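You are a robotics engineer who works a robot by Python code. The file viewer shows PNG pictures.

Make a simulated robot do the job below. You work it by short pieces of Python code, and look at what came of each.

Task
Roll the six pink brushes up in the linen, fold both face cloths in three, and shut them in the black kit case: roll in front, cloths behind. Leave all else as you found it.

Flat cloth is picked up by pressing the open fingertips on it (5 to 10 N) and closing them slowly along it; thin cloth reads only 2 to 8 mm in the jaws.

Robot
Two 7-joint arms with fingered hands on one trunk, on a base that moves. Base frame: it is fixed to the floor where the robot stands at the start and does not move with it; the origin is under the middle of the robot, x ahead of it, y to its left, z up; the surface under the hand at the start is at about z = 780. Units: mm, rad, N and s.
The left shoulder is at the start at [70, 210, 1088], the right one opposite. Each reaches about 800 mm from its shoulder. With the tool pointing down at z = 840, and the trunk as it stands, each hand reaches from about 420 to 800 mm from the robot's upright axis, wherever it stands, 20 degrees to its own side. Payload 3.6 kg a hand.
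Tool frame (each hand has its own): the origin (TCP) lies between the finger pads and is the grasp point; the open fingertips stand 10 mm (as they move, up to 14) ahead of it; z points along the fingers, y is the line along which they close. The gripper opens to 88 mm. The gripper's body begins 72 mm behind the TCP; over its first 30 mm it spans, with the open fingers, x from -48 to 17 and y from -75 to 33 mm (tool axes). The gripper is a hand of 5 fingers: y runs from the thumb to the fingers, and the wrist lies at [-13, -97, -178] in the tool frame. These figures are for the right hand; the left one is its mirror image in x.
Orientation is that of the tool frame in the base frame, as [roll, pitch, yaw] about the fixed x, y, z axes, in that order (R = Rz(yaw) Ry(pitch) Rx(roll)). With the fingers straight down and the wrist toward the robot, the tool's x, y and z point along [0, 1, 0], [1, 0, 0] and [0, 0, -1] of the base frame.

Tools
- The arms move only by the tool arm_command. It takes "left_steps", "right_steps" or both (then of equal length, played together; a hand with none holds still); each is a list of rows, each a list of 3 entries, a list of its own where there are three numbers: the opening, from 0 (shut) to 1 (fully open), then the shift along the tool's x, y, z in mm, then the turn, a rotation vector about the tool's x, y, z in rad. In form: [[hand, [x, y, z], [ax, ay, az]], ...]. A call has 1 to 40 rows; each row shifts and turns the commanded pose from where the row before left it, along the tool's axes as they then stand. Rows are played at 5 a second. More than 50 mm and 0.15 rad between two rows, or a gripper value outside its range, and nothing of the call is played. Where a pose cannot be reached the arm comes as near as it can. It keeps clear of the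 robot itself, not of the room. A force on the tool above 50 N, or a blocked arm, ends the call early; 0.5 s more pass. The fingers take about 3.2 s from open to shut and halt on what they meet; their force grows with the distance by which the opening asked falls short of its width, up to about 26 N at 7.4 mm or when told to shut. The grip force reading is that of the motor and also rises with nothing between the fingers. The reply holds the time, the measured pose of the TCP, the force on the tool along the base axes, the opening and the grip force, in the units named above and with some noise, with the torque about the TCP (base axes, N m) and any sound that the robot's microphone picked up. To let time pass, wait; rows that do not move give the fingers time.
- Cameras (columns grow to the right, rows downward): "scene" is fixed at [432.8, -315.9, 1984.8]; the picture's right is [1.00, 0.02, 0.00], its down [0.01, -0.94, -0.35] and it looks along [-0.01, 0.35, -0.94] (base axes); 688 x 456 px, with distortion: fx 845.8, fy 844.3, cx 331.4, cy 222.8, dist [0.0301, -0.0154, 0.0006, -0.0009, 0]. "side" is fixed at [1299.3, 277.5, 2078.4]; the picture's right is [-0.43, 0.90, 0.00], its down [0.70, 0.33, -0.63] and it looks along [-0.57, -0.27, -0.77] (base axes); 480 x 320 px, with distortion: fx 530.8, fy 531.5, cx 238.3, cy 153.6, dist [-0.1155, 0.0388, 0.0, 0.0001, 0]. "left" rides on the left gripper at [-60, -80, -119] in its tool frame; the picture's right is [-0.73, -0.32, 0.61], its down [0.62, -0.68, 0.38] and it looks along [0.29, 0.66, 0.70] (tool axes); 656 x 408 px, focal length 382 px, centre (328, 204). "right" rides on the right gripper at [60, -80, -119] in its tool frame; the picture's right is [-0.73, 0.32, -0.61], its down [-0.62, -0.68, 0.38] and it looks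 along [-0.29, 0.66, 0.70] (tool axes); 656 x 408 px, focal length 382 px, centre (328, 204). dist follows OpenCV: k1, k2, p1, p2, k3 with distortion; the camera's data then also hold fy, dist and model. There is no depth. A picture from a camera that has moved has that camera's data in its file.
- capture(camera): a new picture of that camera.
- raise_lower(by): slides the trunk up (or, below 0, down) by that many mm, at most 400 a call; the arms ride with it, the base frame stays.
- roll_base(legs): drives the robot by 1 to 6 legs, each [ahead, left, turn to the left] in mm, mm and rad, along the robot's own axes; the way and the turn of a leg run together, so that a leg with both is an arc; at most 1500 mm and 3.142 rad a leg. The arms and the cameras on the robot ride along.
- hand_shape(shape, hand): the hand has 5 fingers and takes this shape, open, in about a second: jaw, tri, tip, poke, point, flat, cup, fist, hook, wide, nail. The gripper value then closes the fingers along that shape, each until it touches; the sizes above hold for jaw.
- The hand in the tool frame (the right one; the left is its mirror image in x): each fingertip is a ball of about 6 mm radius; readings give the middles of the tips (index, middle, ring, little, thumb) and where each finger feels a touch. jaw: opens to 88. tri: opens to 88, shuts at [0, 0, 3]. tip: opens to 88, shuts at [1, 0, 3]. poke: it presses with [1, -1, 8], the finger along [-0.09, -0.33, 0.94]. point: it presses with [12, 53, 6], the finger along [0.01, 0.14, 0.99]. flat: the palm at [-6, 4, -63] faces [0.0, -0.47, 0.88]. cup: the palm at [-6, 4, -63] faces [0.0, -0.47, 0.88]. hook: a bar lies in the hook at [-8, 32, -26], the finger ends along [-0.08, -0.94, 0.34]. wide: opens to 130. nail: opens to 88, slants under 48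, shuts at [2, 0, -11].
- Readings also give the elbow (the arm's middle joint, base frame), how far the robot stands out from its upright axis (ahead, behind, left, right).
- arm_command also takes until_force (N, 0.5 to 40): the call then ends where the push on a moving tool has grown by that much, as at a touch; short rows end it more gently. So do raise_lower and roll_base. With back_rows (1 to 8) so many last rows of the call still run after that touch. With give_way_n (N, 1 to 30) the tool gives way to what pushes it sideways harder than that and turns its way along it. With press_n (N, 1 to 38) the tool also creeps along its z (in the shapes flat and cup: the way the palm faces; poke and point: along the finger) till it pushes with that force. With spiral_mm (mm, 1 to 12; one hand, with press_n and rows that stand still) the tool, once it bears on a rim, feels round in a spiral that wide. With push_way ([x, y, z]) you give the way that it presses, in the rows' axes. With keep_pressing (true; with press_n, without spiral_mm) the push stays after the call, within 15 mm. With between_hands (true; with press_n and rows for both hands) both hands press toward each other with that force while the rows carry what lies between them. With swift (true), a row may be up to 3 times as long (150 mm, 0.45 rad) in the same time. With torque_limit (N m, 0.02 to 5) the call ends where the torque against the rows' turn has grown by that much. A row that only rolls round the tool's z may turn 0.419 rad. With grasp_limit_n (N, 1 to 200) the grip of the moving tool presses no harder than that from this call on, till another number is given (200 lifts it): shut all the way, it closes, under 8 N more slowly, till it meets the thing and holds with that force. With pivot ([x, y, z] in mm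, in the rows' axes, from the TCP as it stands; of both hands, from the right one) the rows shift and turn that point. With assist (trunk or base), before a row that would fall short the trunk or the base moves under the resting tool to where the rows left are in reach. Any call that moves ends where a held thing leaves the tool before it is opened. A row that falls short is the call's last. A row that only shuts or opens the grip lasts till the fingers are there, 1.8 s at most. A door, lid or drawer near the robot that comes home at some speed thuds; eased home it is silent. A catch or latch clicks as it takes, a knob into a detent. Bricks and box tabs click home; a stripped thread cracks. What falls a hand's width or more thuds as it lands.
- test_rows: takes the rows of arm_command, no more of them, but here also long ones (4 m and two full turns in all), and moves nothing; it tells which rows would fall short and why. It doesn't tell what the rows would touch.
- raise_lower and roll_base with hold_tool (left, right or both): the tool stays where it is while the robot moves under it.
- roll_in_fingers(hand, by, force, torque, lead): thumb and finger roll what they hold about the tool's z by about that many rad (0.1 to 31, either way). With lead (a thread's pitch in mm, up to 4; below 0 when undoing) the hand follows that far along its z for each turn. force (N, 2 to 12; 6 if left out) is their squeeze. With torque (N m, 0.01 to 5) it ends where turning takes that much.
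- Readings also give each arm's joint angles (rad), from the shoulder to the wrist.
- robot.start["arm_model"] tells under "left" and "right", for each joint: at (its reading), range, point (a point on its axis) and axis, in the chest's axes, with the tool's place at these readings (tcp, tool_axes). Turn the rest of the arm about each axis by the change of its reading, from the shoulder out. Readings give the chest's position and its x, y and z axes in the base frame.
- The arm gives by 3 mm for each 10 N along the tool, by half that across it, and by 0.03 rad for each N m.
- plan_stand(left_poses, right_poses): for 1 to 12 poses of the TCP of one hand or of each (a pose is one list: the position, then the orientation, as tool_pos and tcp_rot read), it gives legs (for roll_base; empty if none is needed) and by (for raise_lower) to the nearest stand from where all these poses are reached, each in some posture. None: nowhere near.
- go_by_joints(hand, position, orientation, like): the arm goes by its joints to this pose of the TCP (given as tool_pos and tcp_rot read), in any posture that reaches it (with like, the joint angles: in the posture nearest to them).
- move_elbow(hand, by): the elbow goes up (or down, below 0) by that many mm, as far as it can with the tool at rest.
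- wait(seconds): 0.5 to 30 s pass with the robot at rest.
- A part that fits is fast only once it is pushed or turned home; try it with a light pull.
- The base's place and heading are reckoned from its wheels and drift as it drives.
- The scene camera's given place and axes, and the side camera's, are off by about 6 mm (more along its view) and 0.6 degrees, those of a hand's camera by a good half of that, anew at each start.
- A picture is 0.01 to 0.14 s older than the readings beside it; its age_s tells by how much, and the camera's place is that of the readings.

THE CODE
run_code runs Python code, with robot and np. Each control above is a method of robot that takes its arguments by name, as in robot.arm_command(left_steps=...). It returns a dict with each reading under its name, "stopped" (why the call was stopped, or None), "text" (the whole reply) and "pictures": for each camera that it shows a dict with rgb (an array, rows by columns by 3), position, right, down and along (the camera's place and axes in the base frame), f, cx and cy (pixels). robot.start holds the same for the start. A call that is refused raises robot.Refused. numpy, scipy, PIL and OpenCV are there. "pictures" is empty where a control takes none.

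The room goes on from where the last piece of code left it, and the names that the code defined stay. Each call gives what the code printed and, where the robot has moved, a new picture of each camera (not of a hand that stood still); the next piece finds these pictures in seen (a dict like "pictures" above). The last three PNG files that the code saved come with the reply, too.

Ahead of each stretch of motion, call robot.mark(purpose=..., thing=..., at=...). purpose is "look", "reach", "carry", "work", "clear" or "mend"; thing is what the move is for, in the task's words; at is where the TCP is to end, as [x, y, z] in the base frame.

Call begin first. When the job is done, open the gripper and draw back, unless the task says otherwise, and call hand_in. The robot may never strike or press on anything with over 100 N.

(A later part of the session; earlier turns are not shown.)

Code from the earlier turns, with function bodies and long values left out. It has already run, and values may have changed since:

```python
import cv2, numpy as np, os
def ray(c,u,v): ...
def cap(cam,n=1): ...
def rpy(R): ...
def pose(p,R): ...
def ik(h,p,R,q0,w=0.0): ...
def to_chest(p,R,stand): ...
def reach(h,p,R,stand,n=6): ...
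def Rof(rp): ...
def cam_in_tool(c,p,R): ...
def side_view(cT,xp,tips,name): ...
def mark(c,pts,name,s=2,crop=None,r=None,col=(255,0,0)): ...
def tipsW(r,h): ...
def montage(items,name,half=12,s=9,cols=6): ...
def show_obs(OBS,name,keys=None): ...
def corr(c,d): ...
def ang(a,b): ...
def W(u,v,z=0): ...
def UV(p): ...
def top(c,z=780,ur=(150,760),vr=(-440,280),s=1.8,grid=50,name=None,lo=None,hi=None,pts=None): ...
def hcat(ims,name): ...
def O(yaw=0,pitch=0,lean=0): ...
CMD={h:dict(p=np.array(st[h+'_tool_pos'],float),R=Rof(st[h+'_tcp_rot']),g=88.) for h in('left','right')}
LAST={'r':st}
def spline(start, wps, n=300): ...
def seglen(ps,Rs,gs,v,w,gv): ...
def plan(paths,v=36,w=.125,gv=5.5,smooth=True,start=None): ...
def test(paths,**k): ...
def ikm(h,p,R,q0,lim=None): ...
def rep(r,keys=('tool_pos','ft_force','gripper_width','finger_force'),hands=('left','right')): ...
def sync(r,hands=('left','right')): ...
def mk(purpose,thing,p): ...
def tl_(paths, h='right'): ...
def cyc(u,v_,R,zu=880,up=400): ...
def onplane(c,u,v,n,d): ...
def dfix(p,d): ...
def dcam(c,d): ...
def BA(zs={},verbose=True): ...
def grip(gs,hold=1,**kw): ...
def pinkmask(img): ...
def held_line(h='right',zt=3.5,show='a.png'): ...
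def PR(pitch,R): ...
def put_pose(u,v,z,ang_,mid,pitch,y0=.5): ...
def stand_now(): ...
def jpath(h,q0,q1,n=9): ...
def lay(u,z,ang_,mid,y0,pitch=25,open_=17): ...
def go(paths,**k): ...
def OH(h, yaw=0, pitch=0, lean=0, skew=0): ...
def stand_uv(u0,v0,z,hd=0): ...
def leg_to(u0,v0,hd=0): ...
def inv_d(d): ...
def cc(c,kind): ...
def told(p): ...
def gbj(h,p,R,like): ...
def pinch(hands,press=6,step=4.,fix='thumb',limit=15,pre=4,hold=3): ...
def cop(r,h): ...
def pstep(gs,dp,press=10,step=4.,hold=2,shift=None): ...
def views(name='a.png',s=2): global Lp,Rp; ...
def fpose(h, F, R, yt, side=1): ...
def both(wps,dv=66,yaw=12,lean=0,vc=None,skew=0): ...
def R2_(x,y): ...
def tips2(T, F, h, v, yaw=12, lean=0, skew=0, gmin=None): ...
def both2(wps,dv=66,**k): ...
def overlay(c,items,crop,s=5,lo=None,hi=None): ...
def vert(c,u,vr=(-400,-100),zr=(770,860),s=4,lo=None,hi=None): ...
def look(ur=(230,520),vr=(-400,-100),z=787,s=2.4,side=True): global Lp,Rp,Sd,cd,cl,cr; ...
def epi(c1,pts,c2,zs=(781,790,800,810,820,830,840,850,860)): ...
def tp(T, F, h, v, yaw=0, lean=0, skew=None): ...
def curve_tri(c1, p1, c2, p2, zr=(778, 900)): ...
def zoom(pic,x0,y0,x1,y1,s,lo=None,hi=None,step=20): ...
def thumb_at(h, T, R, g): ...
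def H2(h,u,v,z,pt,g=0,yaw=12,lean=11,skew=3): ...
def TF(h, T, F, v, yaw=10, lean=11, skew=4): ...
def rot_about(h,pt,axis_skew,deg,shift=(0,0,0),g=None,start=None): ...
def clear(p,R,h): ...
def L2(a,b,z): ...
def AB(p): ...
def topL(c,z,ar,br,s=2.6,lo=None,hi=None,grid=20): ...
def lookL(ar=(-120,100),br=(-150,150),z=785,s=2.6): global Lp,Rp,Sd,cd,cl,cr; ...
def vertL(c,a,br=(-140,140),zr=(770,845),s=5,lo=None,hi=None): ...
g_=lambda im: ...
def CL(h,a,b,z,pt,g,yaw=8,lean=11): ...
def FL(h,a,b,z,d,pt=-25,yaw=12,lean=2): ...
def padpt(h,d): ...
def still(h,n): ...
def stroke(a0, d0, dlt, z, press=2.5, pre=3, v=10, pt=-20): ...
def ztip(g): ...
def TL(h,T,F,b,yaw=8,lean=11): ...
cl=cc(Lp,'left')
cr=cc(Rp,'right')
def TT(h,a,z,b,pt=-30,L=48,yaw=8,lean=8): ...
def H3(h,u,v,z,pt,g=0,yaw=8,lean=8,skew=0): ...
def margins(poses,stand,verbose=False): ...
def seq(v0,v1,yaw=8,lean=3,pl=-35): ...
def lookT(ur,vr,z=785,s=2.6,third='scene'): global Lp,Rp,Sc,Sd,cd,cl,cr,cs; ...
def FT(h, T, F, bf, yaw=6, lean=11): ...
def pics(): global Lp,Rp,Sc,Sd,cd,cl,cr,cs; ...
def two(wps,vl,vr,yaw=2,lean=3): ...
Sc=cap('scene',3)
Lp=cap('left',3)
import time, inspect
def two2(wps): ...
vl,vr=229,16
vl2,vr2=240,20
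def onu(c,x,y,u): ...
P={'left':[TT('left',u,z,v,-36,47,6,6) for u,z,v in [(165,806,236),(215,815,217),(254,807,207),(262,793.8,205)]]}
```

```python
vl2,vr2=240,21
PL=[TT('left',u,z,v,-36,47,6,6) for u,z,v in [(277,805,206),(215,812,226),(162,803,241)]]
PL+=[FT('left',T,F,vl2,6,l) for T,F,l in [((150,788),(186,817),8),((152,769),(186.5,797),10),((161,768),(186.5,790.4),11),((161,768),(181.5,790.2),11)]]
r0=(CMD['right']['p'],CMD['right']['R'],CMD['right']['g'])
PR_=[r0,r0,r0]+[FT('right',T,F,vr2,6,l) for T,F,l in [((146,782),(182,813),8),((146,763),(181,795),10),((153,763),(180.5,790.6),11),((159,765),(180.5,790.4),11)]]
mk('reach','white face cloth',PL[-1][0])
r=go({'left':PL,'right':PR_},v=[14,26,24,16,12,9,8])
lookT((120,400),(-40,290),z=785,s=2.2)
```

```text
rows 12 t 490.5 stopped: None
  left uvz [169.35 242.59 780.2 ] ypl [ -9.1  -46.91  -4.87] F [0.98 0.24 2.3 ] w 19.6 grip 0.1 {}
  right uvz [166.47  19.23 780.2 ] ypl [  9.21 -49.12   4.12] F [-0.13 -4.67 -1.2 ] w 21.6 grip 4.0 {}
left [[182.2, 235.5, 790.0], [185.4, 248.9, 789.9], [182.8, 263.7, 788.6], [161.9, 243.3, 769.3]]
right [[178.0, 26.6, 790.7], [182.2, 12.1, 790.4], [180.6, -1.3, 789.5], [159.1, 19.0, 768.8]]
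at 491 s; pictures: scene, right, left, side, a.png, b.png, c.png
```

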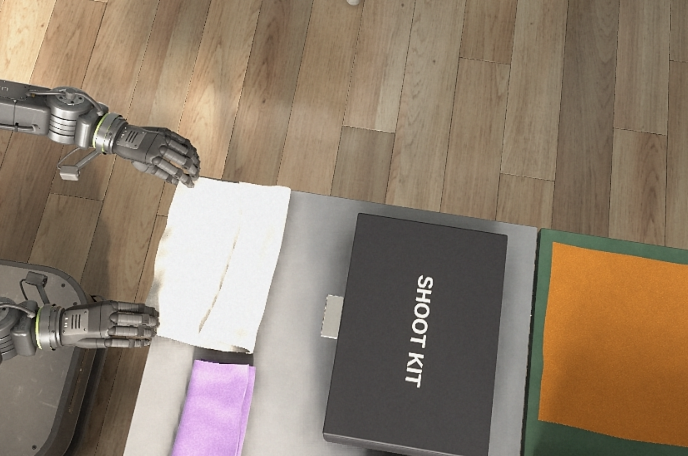

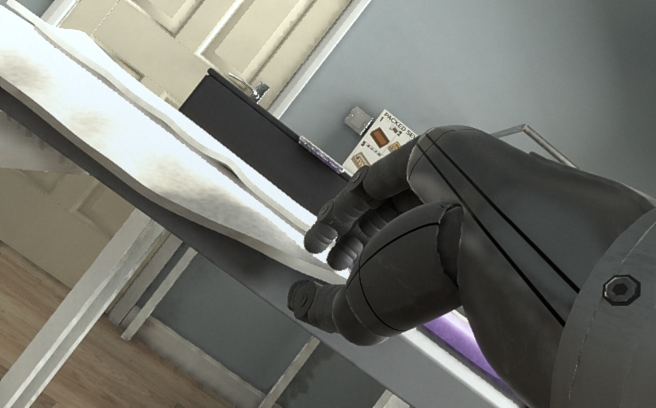

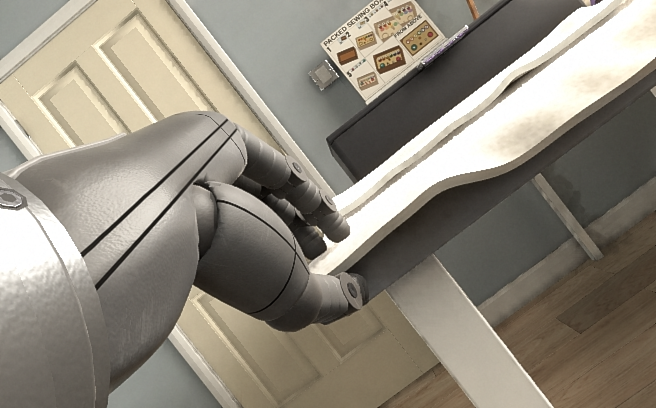

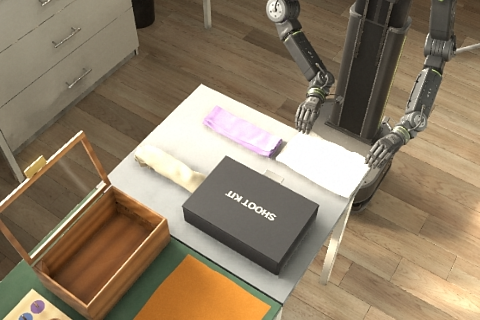

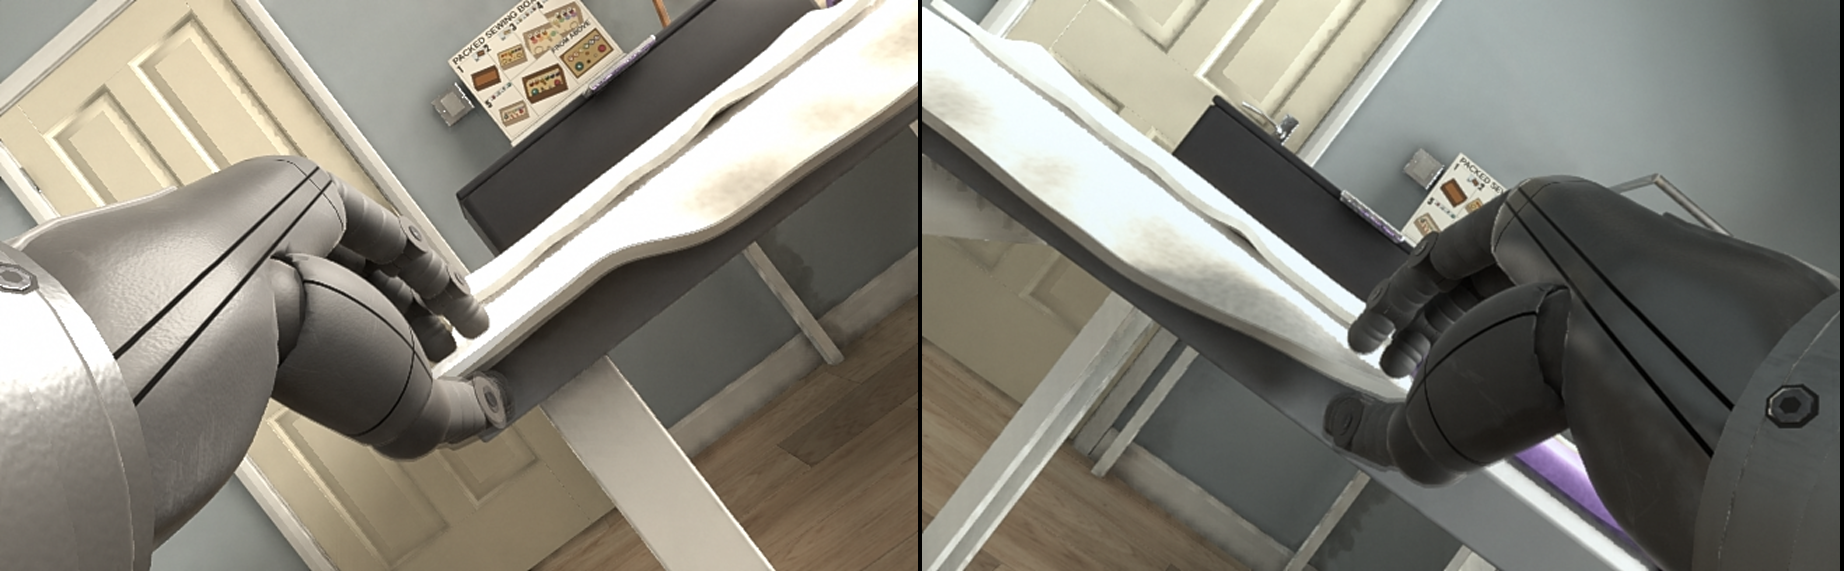

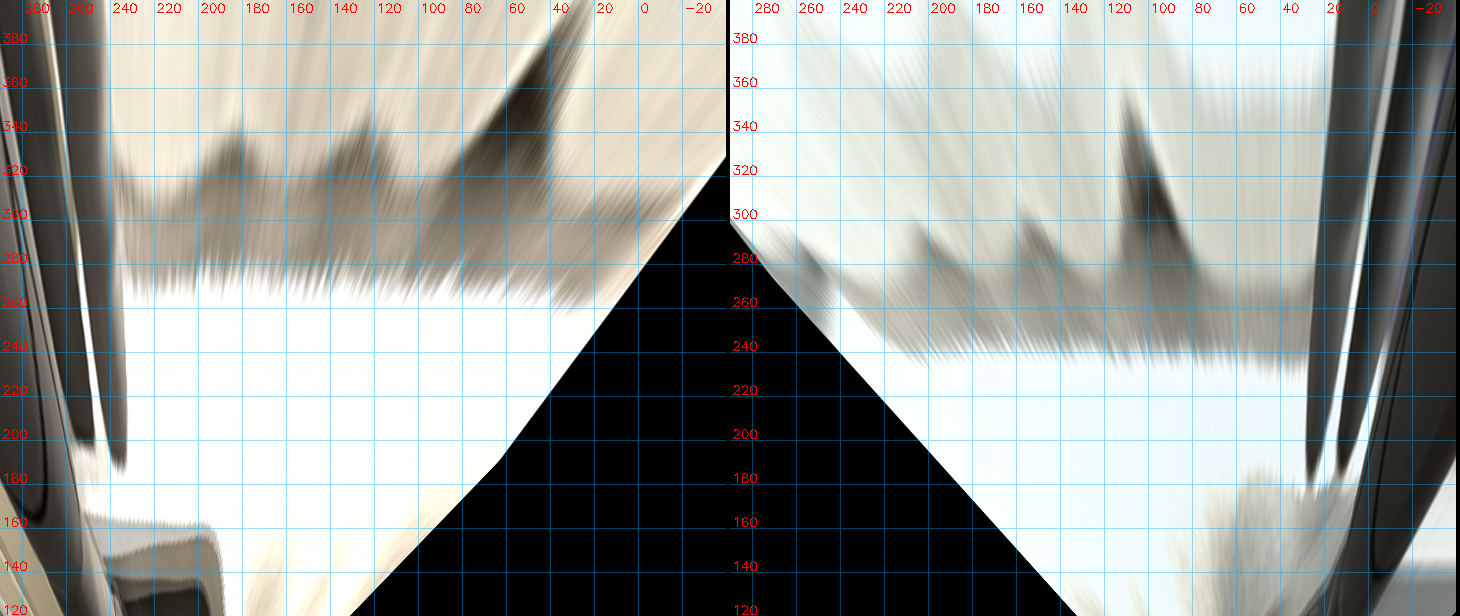

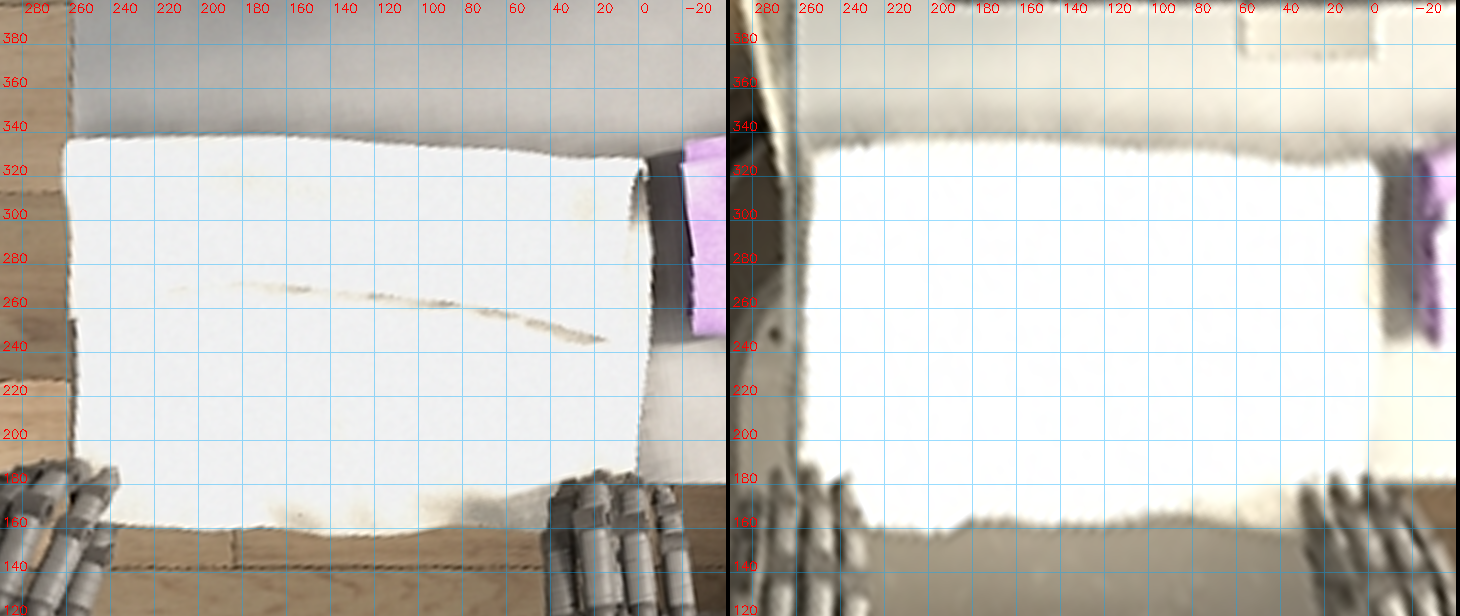

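```python
PL=[FT('left',(167.5,777),(180.5,790.2),vl2,6,11)];PR_=[FT('right',(167,776.5),(180,790.2),vr2,6,11)]
P={'left':PL+[(PL[-1][0],PL[-1][1],0)],'right':PR_+[(PR_[-1][0],PR_[-1][1],0)]}
r=go(P,v=8,hold=3,grasp_limit_n=12)
pics()
```

```text
rows 7 t 493.0 stopped: None
  left uvz [172.14 242.19 785.6 ] ypl [ -8.71 -45.43  -4.82] F [ 0.54 -0.22  4.2 ] w 7.6 grip 12.1 {}
  right uvz [170.74  19.05 785.8 ] ypl [  8.5  -46.22   4.89] F [-1.16 -3.81 -1.2 ] w 12.0 grip 11.6 {}
at 493 s; pictures: scene, right, left, side, a.png
```

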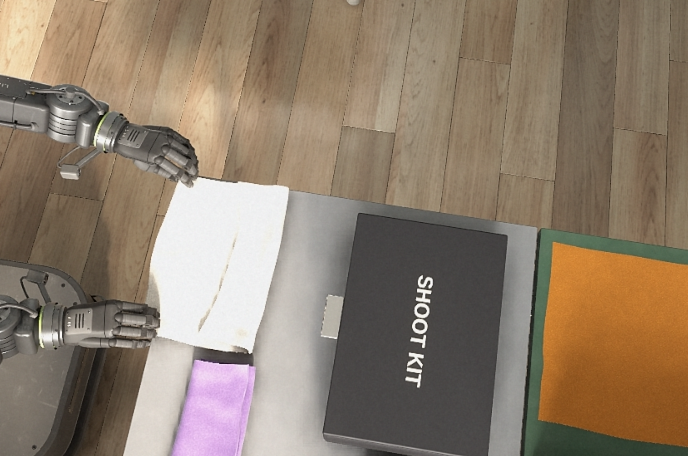

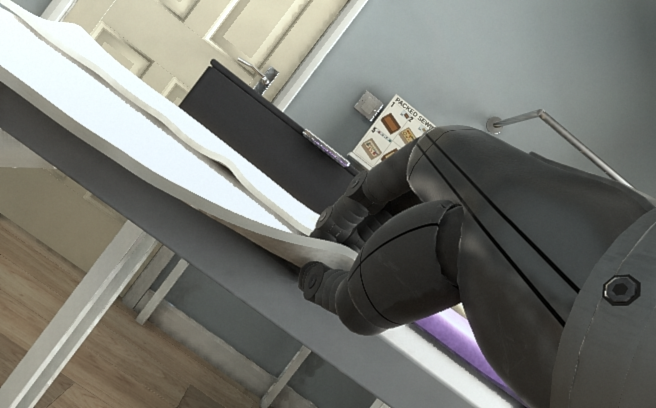

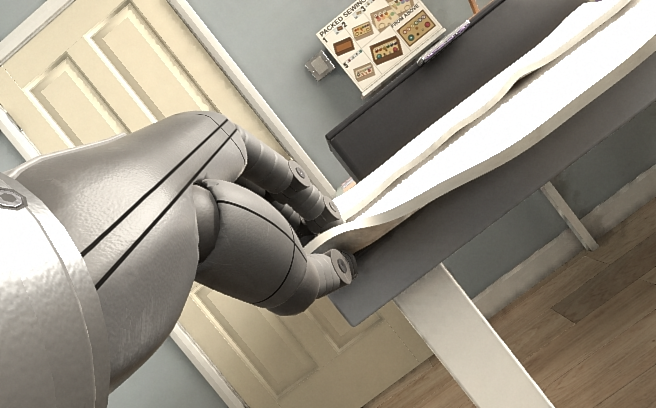

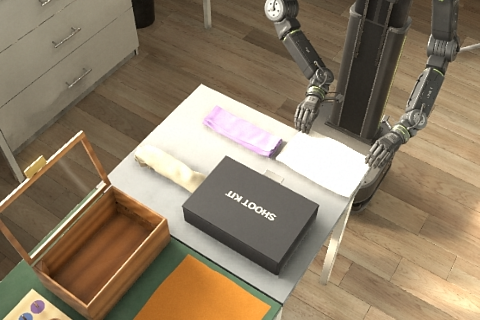

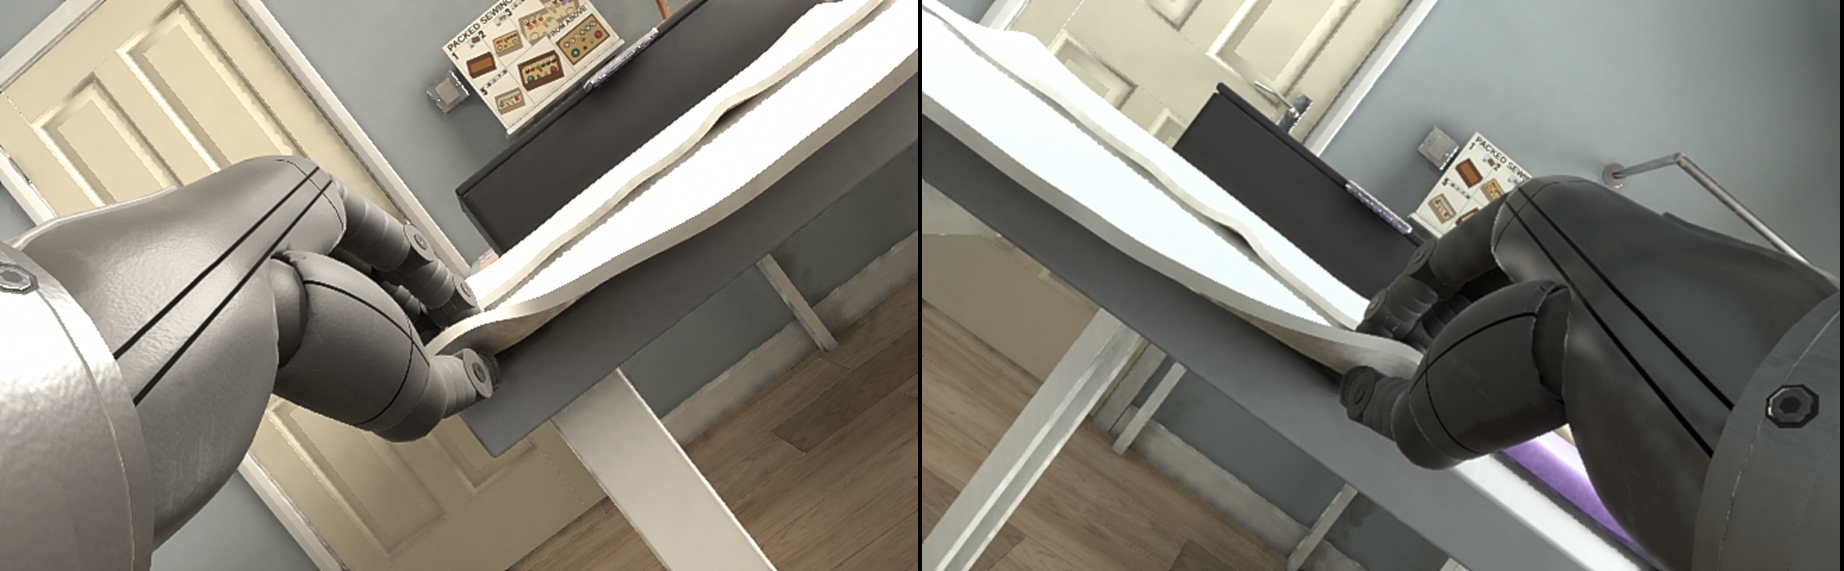

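```python
sync(LAST['r'])
for h in CMD: CMD[h]['g']=0
vl2,vr2=241,19
P=two([(180,810,-42,0,{'yaw':6,'lean':5}),(205,843,-32,0,{'yaw':4,'lean':4,'dr':-1}),(243,857,-18,0,{'dl':2,'dr':-3}),(283,843,-8,0,{'dl':2,'dr':-5}),(303,823,-2,0,{'dl':3,'dr':-6})],vl2,vr2)
print(test(P)[:300])
mk('work','white face cloth',P['left'][-1][0])
r=go(P,v=18)
lookT((180,400),(-40,290),z=800,s=2.2)
```

```text
every row is in reach
left fingertips at the last pose, as now bent (base frame): [[347.0, 187.0, 818.0], [349.0, 201.0, 818.0], [346.0, 216.0, 820.0], [350.0, 228.0, 829.0], [335.0, 194.0, 821.0]]
right fingertips at the last pose, as now bent (base frame): [[309.0, -20.0, 821.0], [308.0, -34.0, 82
rows 11 t 495.9 stopped: None
  left uvz [306.65 241.5  821.1 ] ypl [-2.08 -1.81 -2.98] F [-0.3  -0.04 -0.1 ] w 3.5 grip 12.1 {}
  right uvz [297.36  20.44 822.7 ] ypl [ 2.21 -1.81  2.69] F [-1.17 -0.98 -0.3 ] w 7.8 grip 11.6 {}
left [[316.3, 234.7, 819.1], [314.1, 250.3, 817.8], [311.0, 263.9, 820.4], [303.3, 242.3, 819.5]]
right [[306.9, 26.9, 820.4], [306.7, 11.7, 820.5], [304.3, -2.5, 821.5], [294.0, 21.1, 822.4]]
at 496 s; pictures: scene, right, left, side, a.png, b.png, c.png
```

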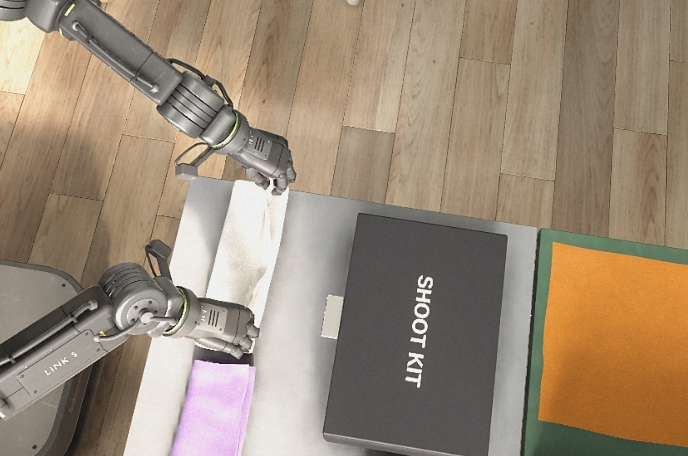

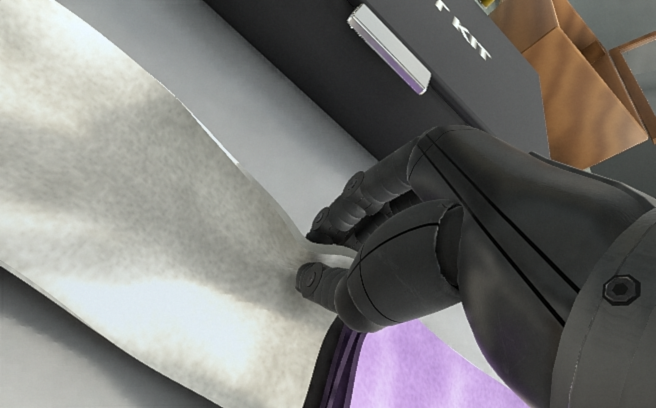

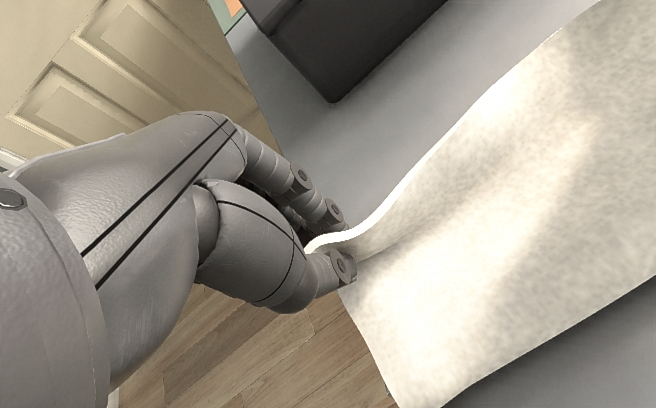

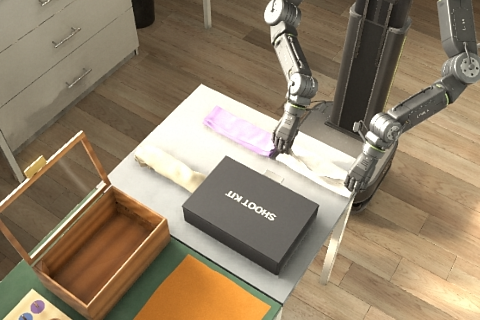

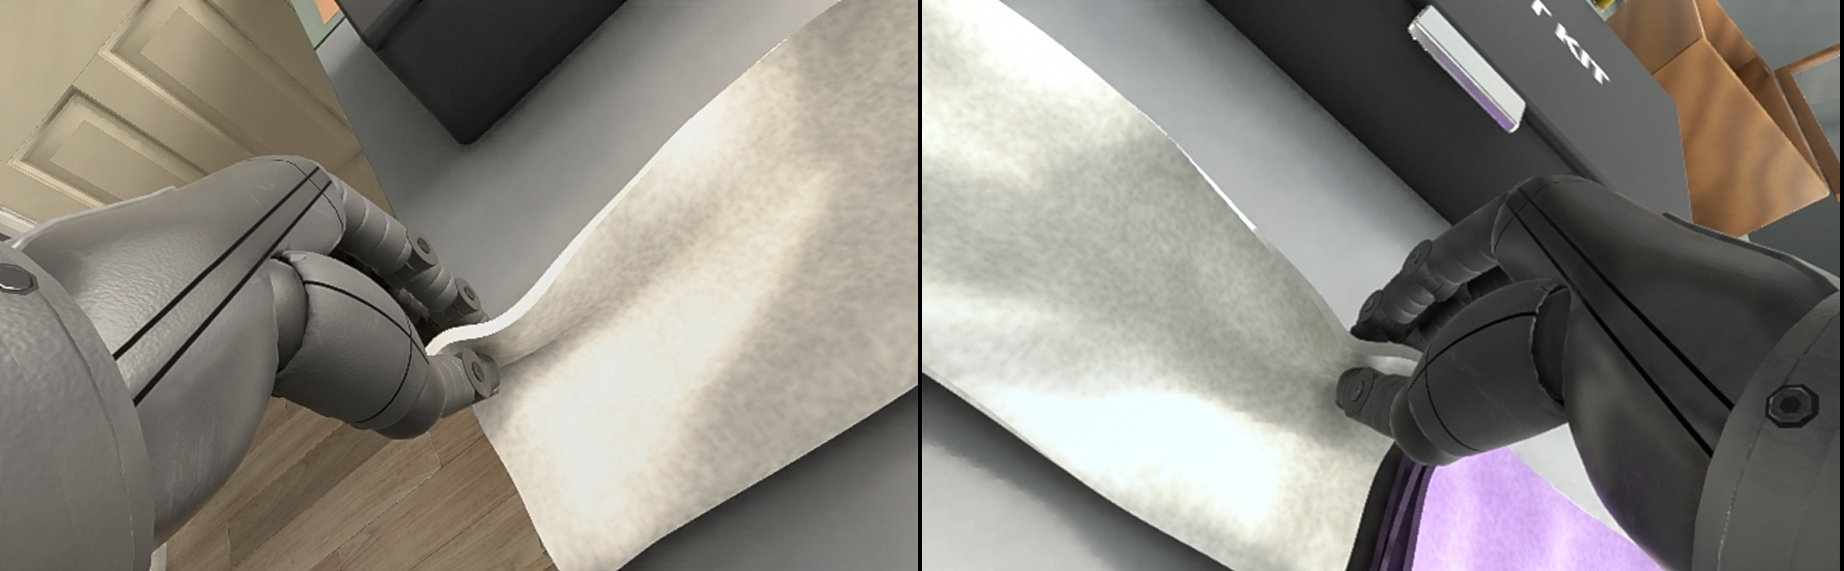

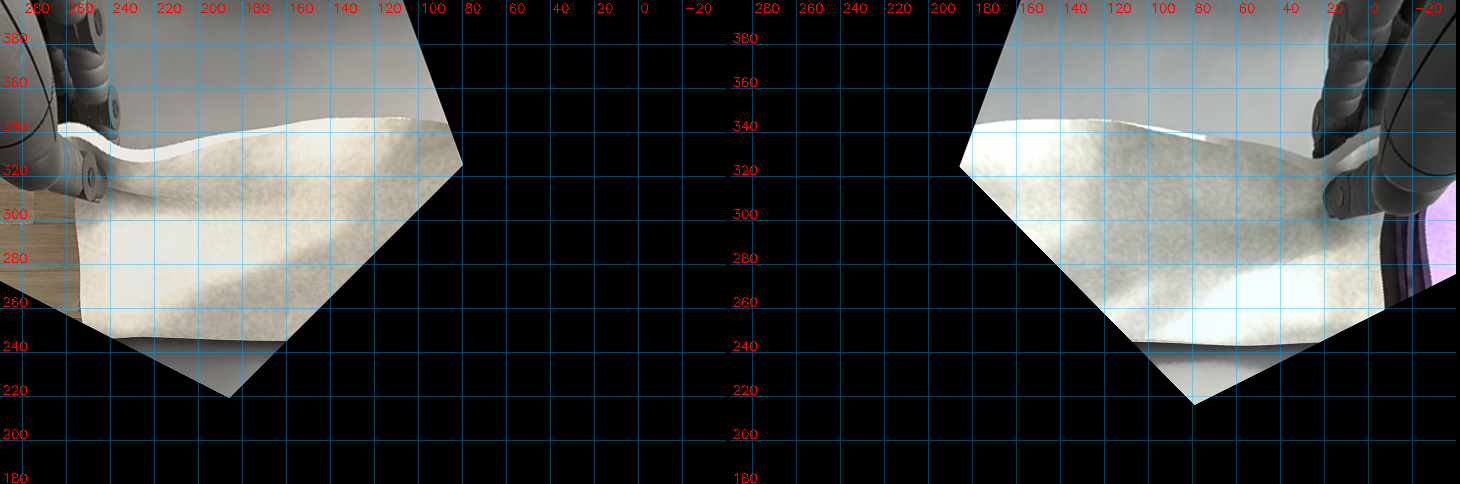

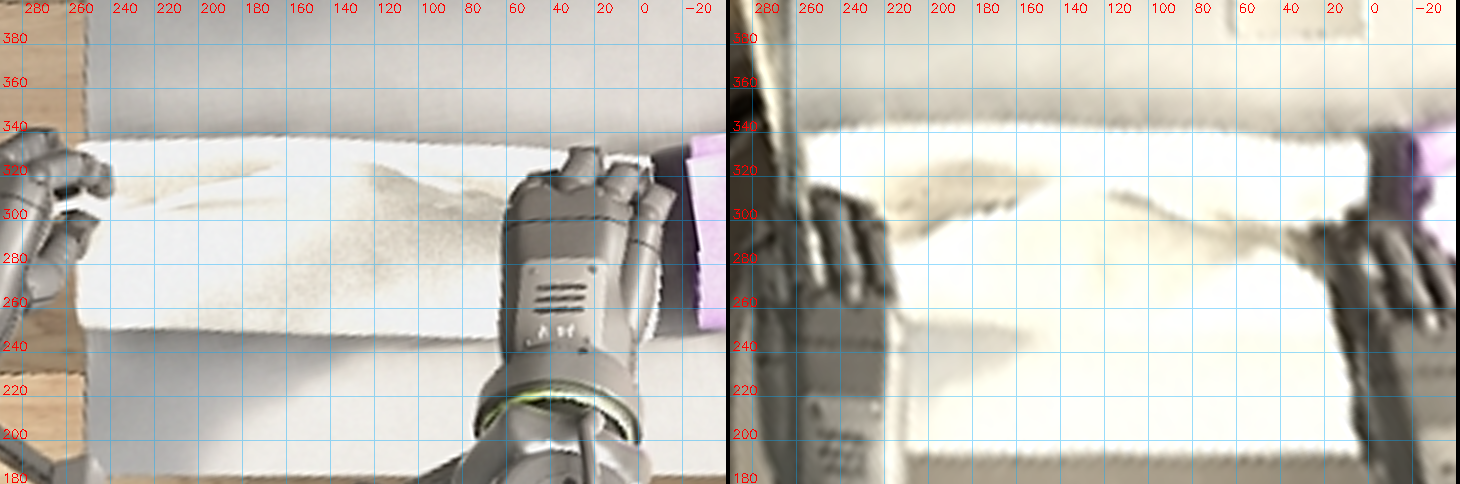

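```python
P=two([(308,813,0,0,{'dl':4,'dr':-5})],vl2,vr2)
r=go(P,v=9)
P=two([(317,814,-2,20,{'dl':4,'dr':-4}),(320,838,-5,26,{'dl':4,'dr':-4}),(312,880,-14,28)],vl2,vr2)
mk('clear','white face cloth',P['left'][-1][0])
try: r=go(P,v=[12,14,24])
except RuntimeError as e: print(e)
lookT((180,400),(-40,290),z=797,s=2.2)
```

```text
rows 2 t 496.8 stopped: None
  left uvz [312.24 241.3  810.8 ] ypl [-2.08  0.32 -3.09] F [-0.4  -0.06  0.2 ] w 3.0 grip 12.3 {}
  right uvz [303.76  20.26 812.6 ] ypl [2.2  0.32 2.69] F [-0.71 -0.71 -0.3 ] w 7.8 grip 12.3 {}
rows 8 t 499.9 stopped: None
  left uvz [311.9  240.85 878.7 ] ypl [ -2.1  -13.71  -2.71] F [ 0.2   0.03 -0.2 ] w 26.9 grip 0.0 {}
  right uvz [312.57  20.13 879.7 ] ypl [  2.29 -13.78   2.18] F [-0.38 -1.57 -0.8 ] w 27.1 grip 0.1 {}
left [[331.5, 234.6, 881.2], [332.4, 249.0, 880.5], [331.7, 262.6, 882.2], [292.9, 241.4, 871.9]]
right [[332.2, 26.5, 881.4], [333.4, 12.6, 881.2], [332.9, -1.8, 883.6], [293.4, 19.3, 873.1]]
at 500 s; pictures: scene, right, left, side, a.png, b.png, c.png
```

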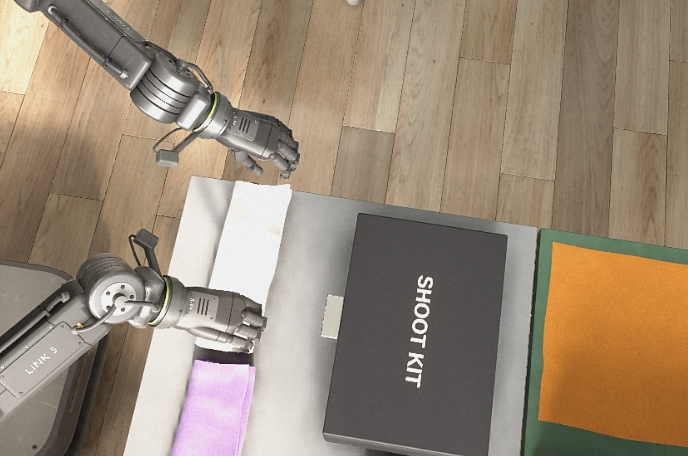

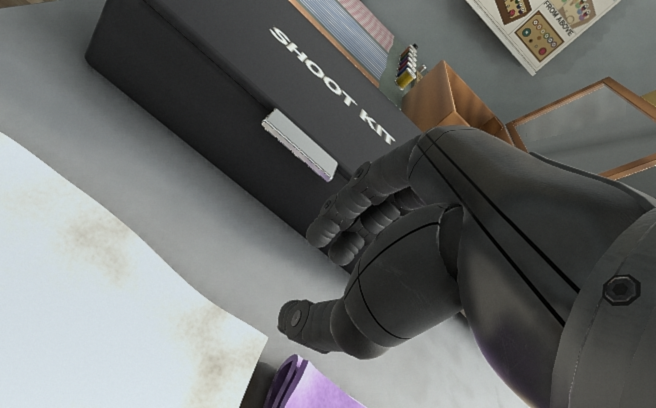

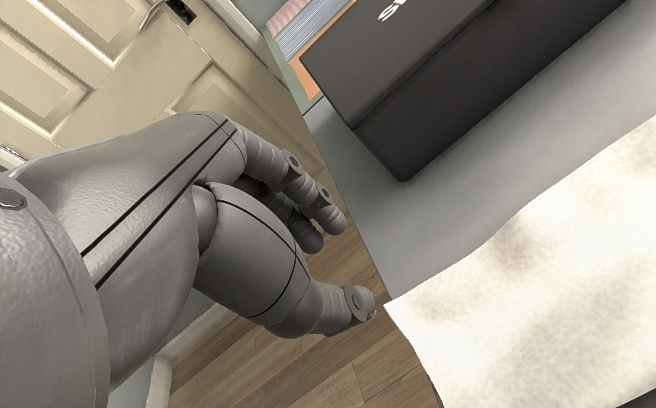

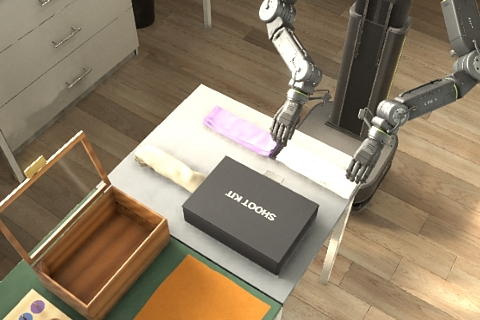

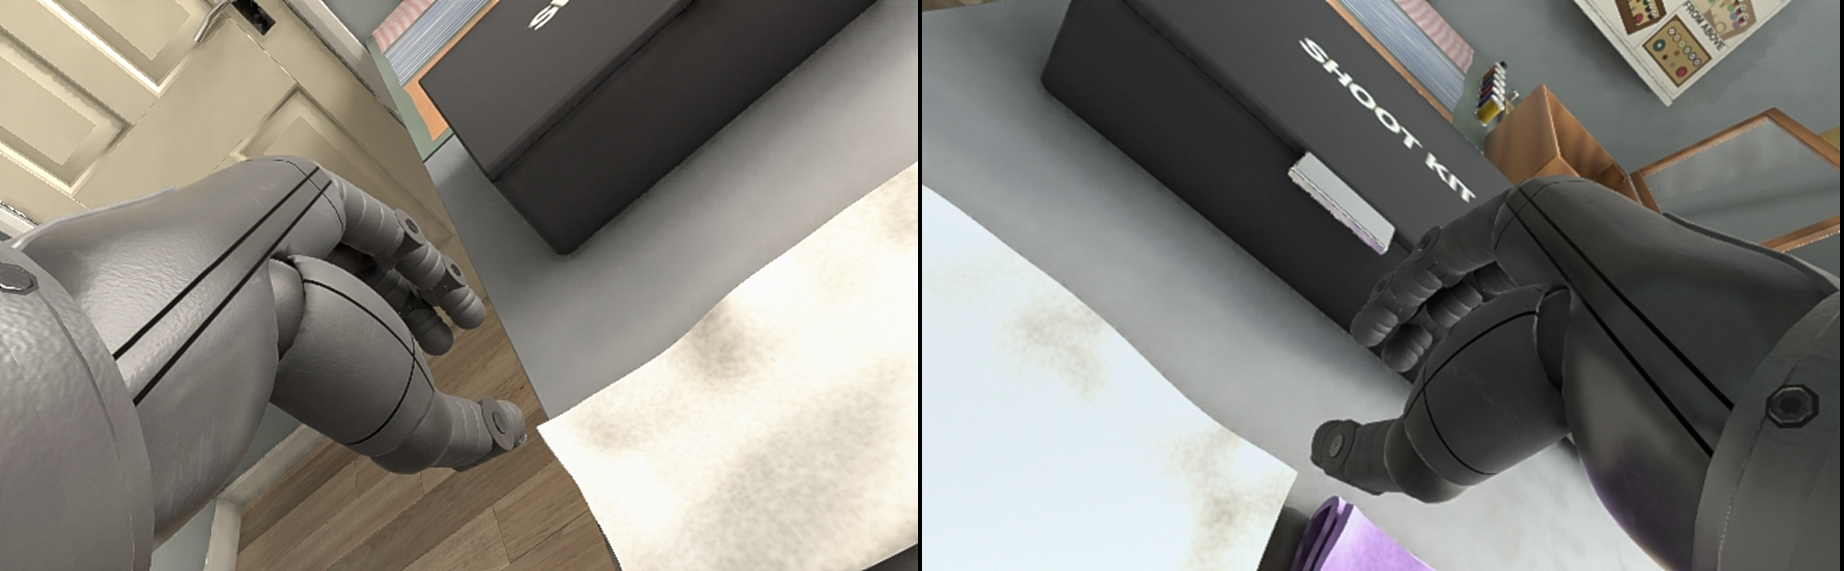

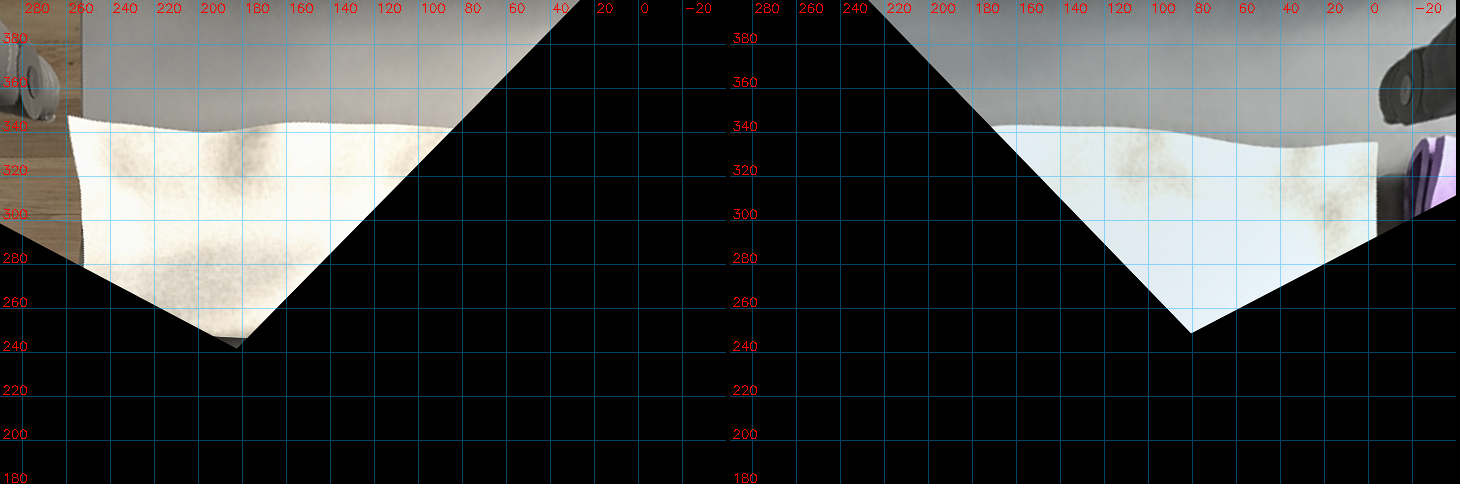

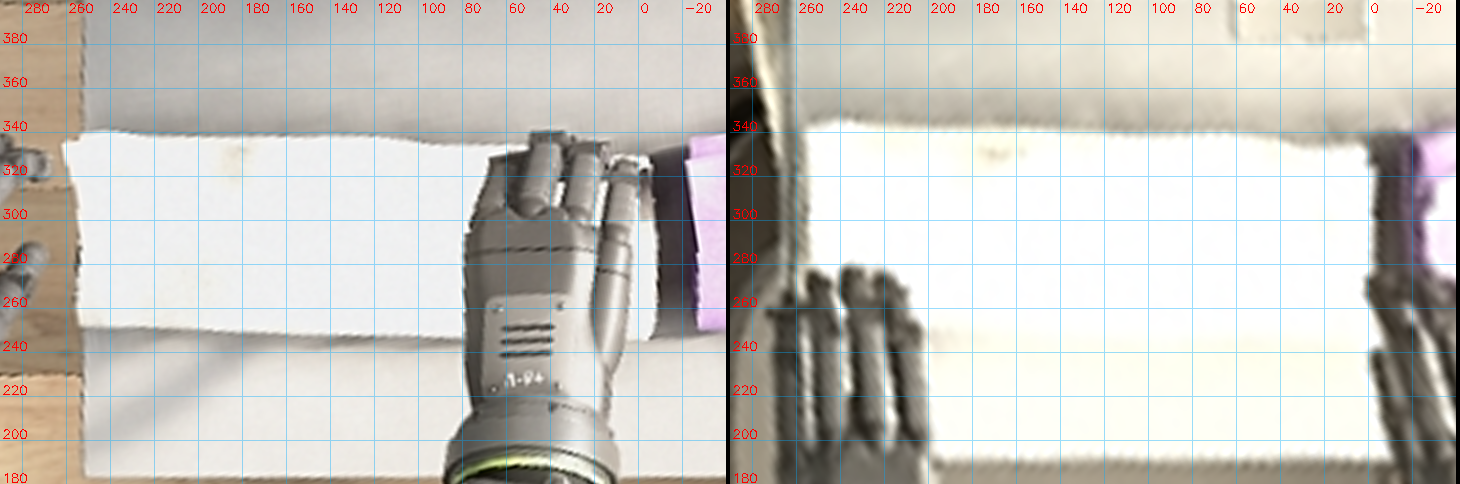

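```python
Sd8=cap('side',12)
hcat([zoom(Sd8,170,140,330,290,6,lo=10,hi=150)],'a.png')
Sc8=cap('scene',6)
hcat([zoom(Sc8,300,195,560,456,4,lo=10,hi=170)],'b.png')
qL=np.array(LAST['r']['left_joint angles']);qR=np.array(LAST['r']['right_joint angles'])
t0=time.time()
for cz in (1130,1190,1250):
  for u0 in (-170,-130,-90):
    st=stand_uv(u0,45,cz)
    lidL=margins({'left':[(440,55,855,-45,6,5),(480,55,990,-40,6,5),(580,55,1065,-30,6,5),(700,55,1075,-15,6,5)]},st)
    lidR=margins({'right':[(440,45,855,-45,6,5),(480,45,990,-40,6,5),(580,45,1065,-30,6,5),(700,45,1075,-15,6,5)]},st)
    pk=margins({'left':[(293,190,795,-8,5,5),(400,130,920,-12,5,5),(598,115,880,-15,5,5),(598,115,800,-15,5,5)],'right':[(293,60,795,-8,5,5),(400,0,920,-12,5,5),(598,-15,880,-15,5,5),(598,-15,800,-15,5,5)]},st)
    pp=margins({'left':[(293,-85,795,-8,5,5)],'right':[(293,-215,795,-8,5,5)]},st)
    print(cz,u0,'lidL',lidL.round(2),'lidR',lidR.round(2),'pack',pk.round(2),'purple',pp.round(2))
print(time.time()-t0)
```

```text
1130 -170 lidL [ 0.19  0.28  0.46 -0.74] lidR [ 0.59  0.33  0.38 -0.75] pack [ 0.34  0.45  0.56  0.1   0.17  0.43  0.53 -0.03] purple [0.24 0.38]
1130 -130 lidL [ 0.58  0.28  0.3  -0.42] lidR [ 0.57  0.27  0.3  -0.44] pack [ 0.21  0.38  0.72  0.65  0.1  -0.13  0.53  0.62] purple [0.06 0.1 ]
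1130 -90 lidL [ 0.56  0.23  0.17 -0.11] lidR [ 0.56  0.23  0.3  -0.13] pack [0.09 0.27 0.64 0.71 0.11 0.31 0.64 0.7 ] purple [0.06 0.12]
1190 -170 lidL [ 0.55  0.45  0.53 -0.71] lidR [ 0.62  0.45  0.54 -0.73] pack [ 0.4   0.45  0.33 -0.21  0.23  0.42  0.28 -0.23] purple [0.17 0.52]
1190 -130 lidL [ 0.64  0.41  0.4  -0.38] lidR [ 0.62  0.4   0.39 -0.4 ] pack [0.33 0.37 0.67 0.52 0.24 0.01 0.65 0.49] purple [ 0.17 -0.13]
1190 -90 lidL [ 0.63  0.37  0.29 -0.07] lidR [ 0.61  0.36  0.2  -0.09] pack [ 0.25  0.29  0.69  0.7   0.26 -0.01  0.52  0.68] purple [0.09 0.29]
1250 -170 lidL [ 0.64  0.56  0.61 -0.73] lidR [ 0.61  0.55  0.59 -0.75] pack [ 0.51  0.28 -0.14 -0.47  0.38  0.2  -0.15 -0.48] purple [0.25 0.7 ]
1250 -130 lidL [ 0.64  0.52  0.57 -0.39] lidR [ 0.62  0.51  0.57 -0.42] pack [ 0.46  0.3   0.58 -0.13  0.38  0.17  0.55 -0.15] purple [0.27 0.58]
1250 -90 lidL [ 0.64  0.49  0.31 -0.07] lidR [ 0.62  0.48  0.32 -0.09] pack [0.44 0.28 0.73 0.57 0.39 0.15 0.71 0.54] purple [ 0.27 -0.37]
3.2966201305389404
at 500 s; pictures: a.png, b.png
```

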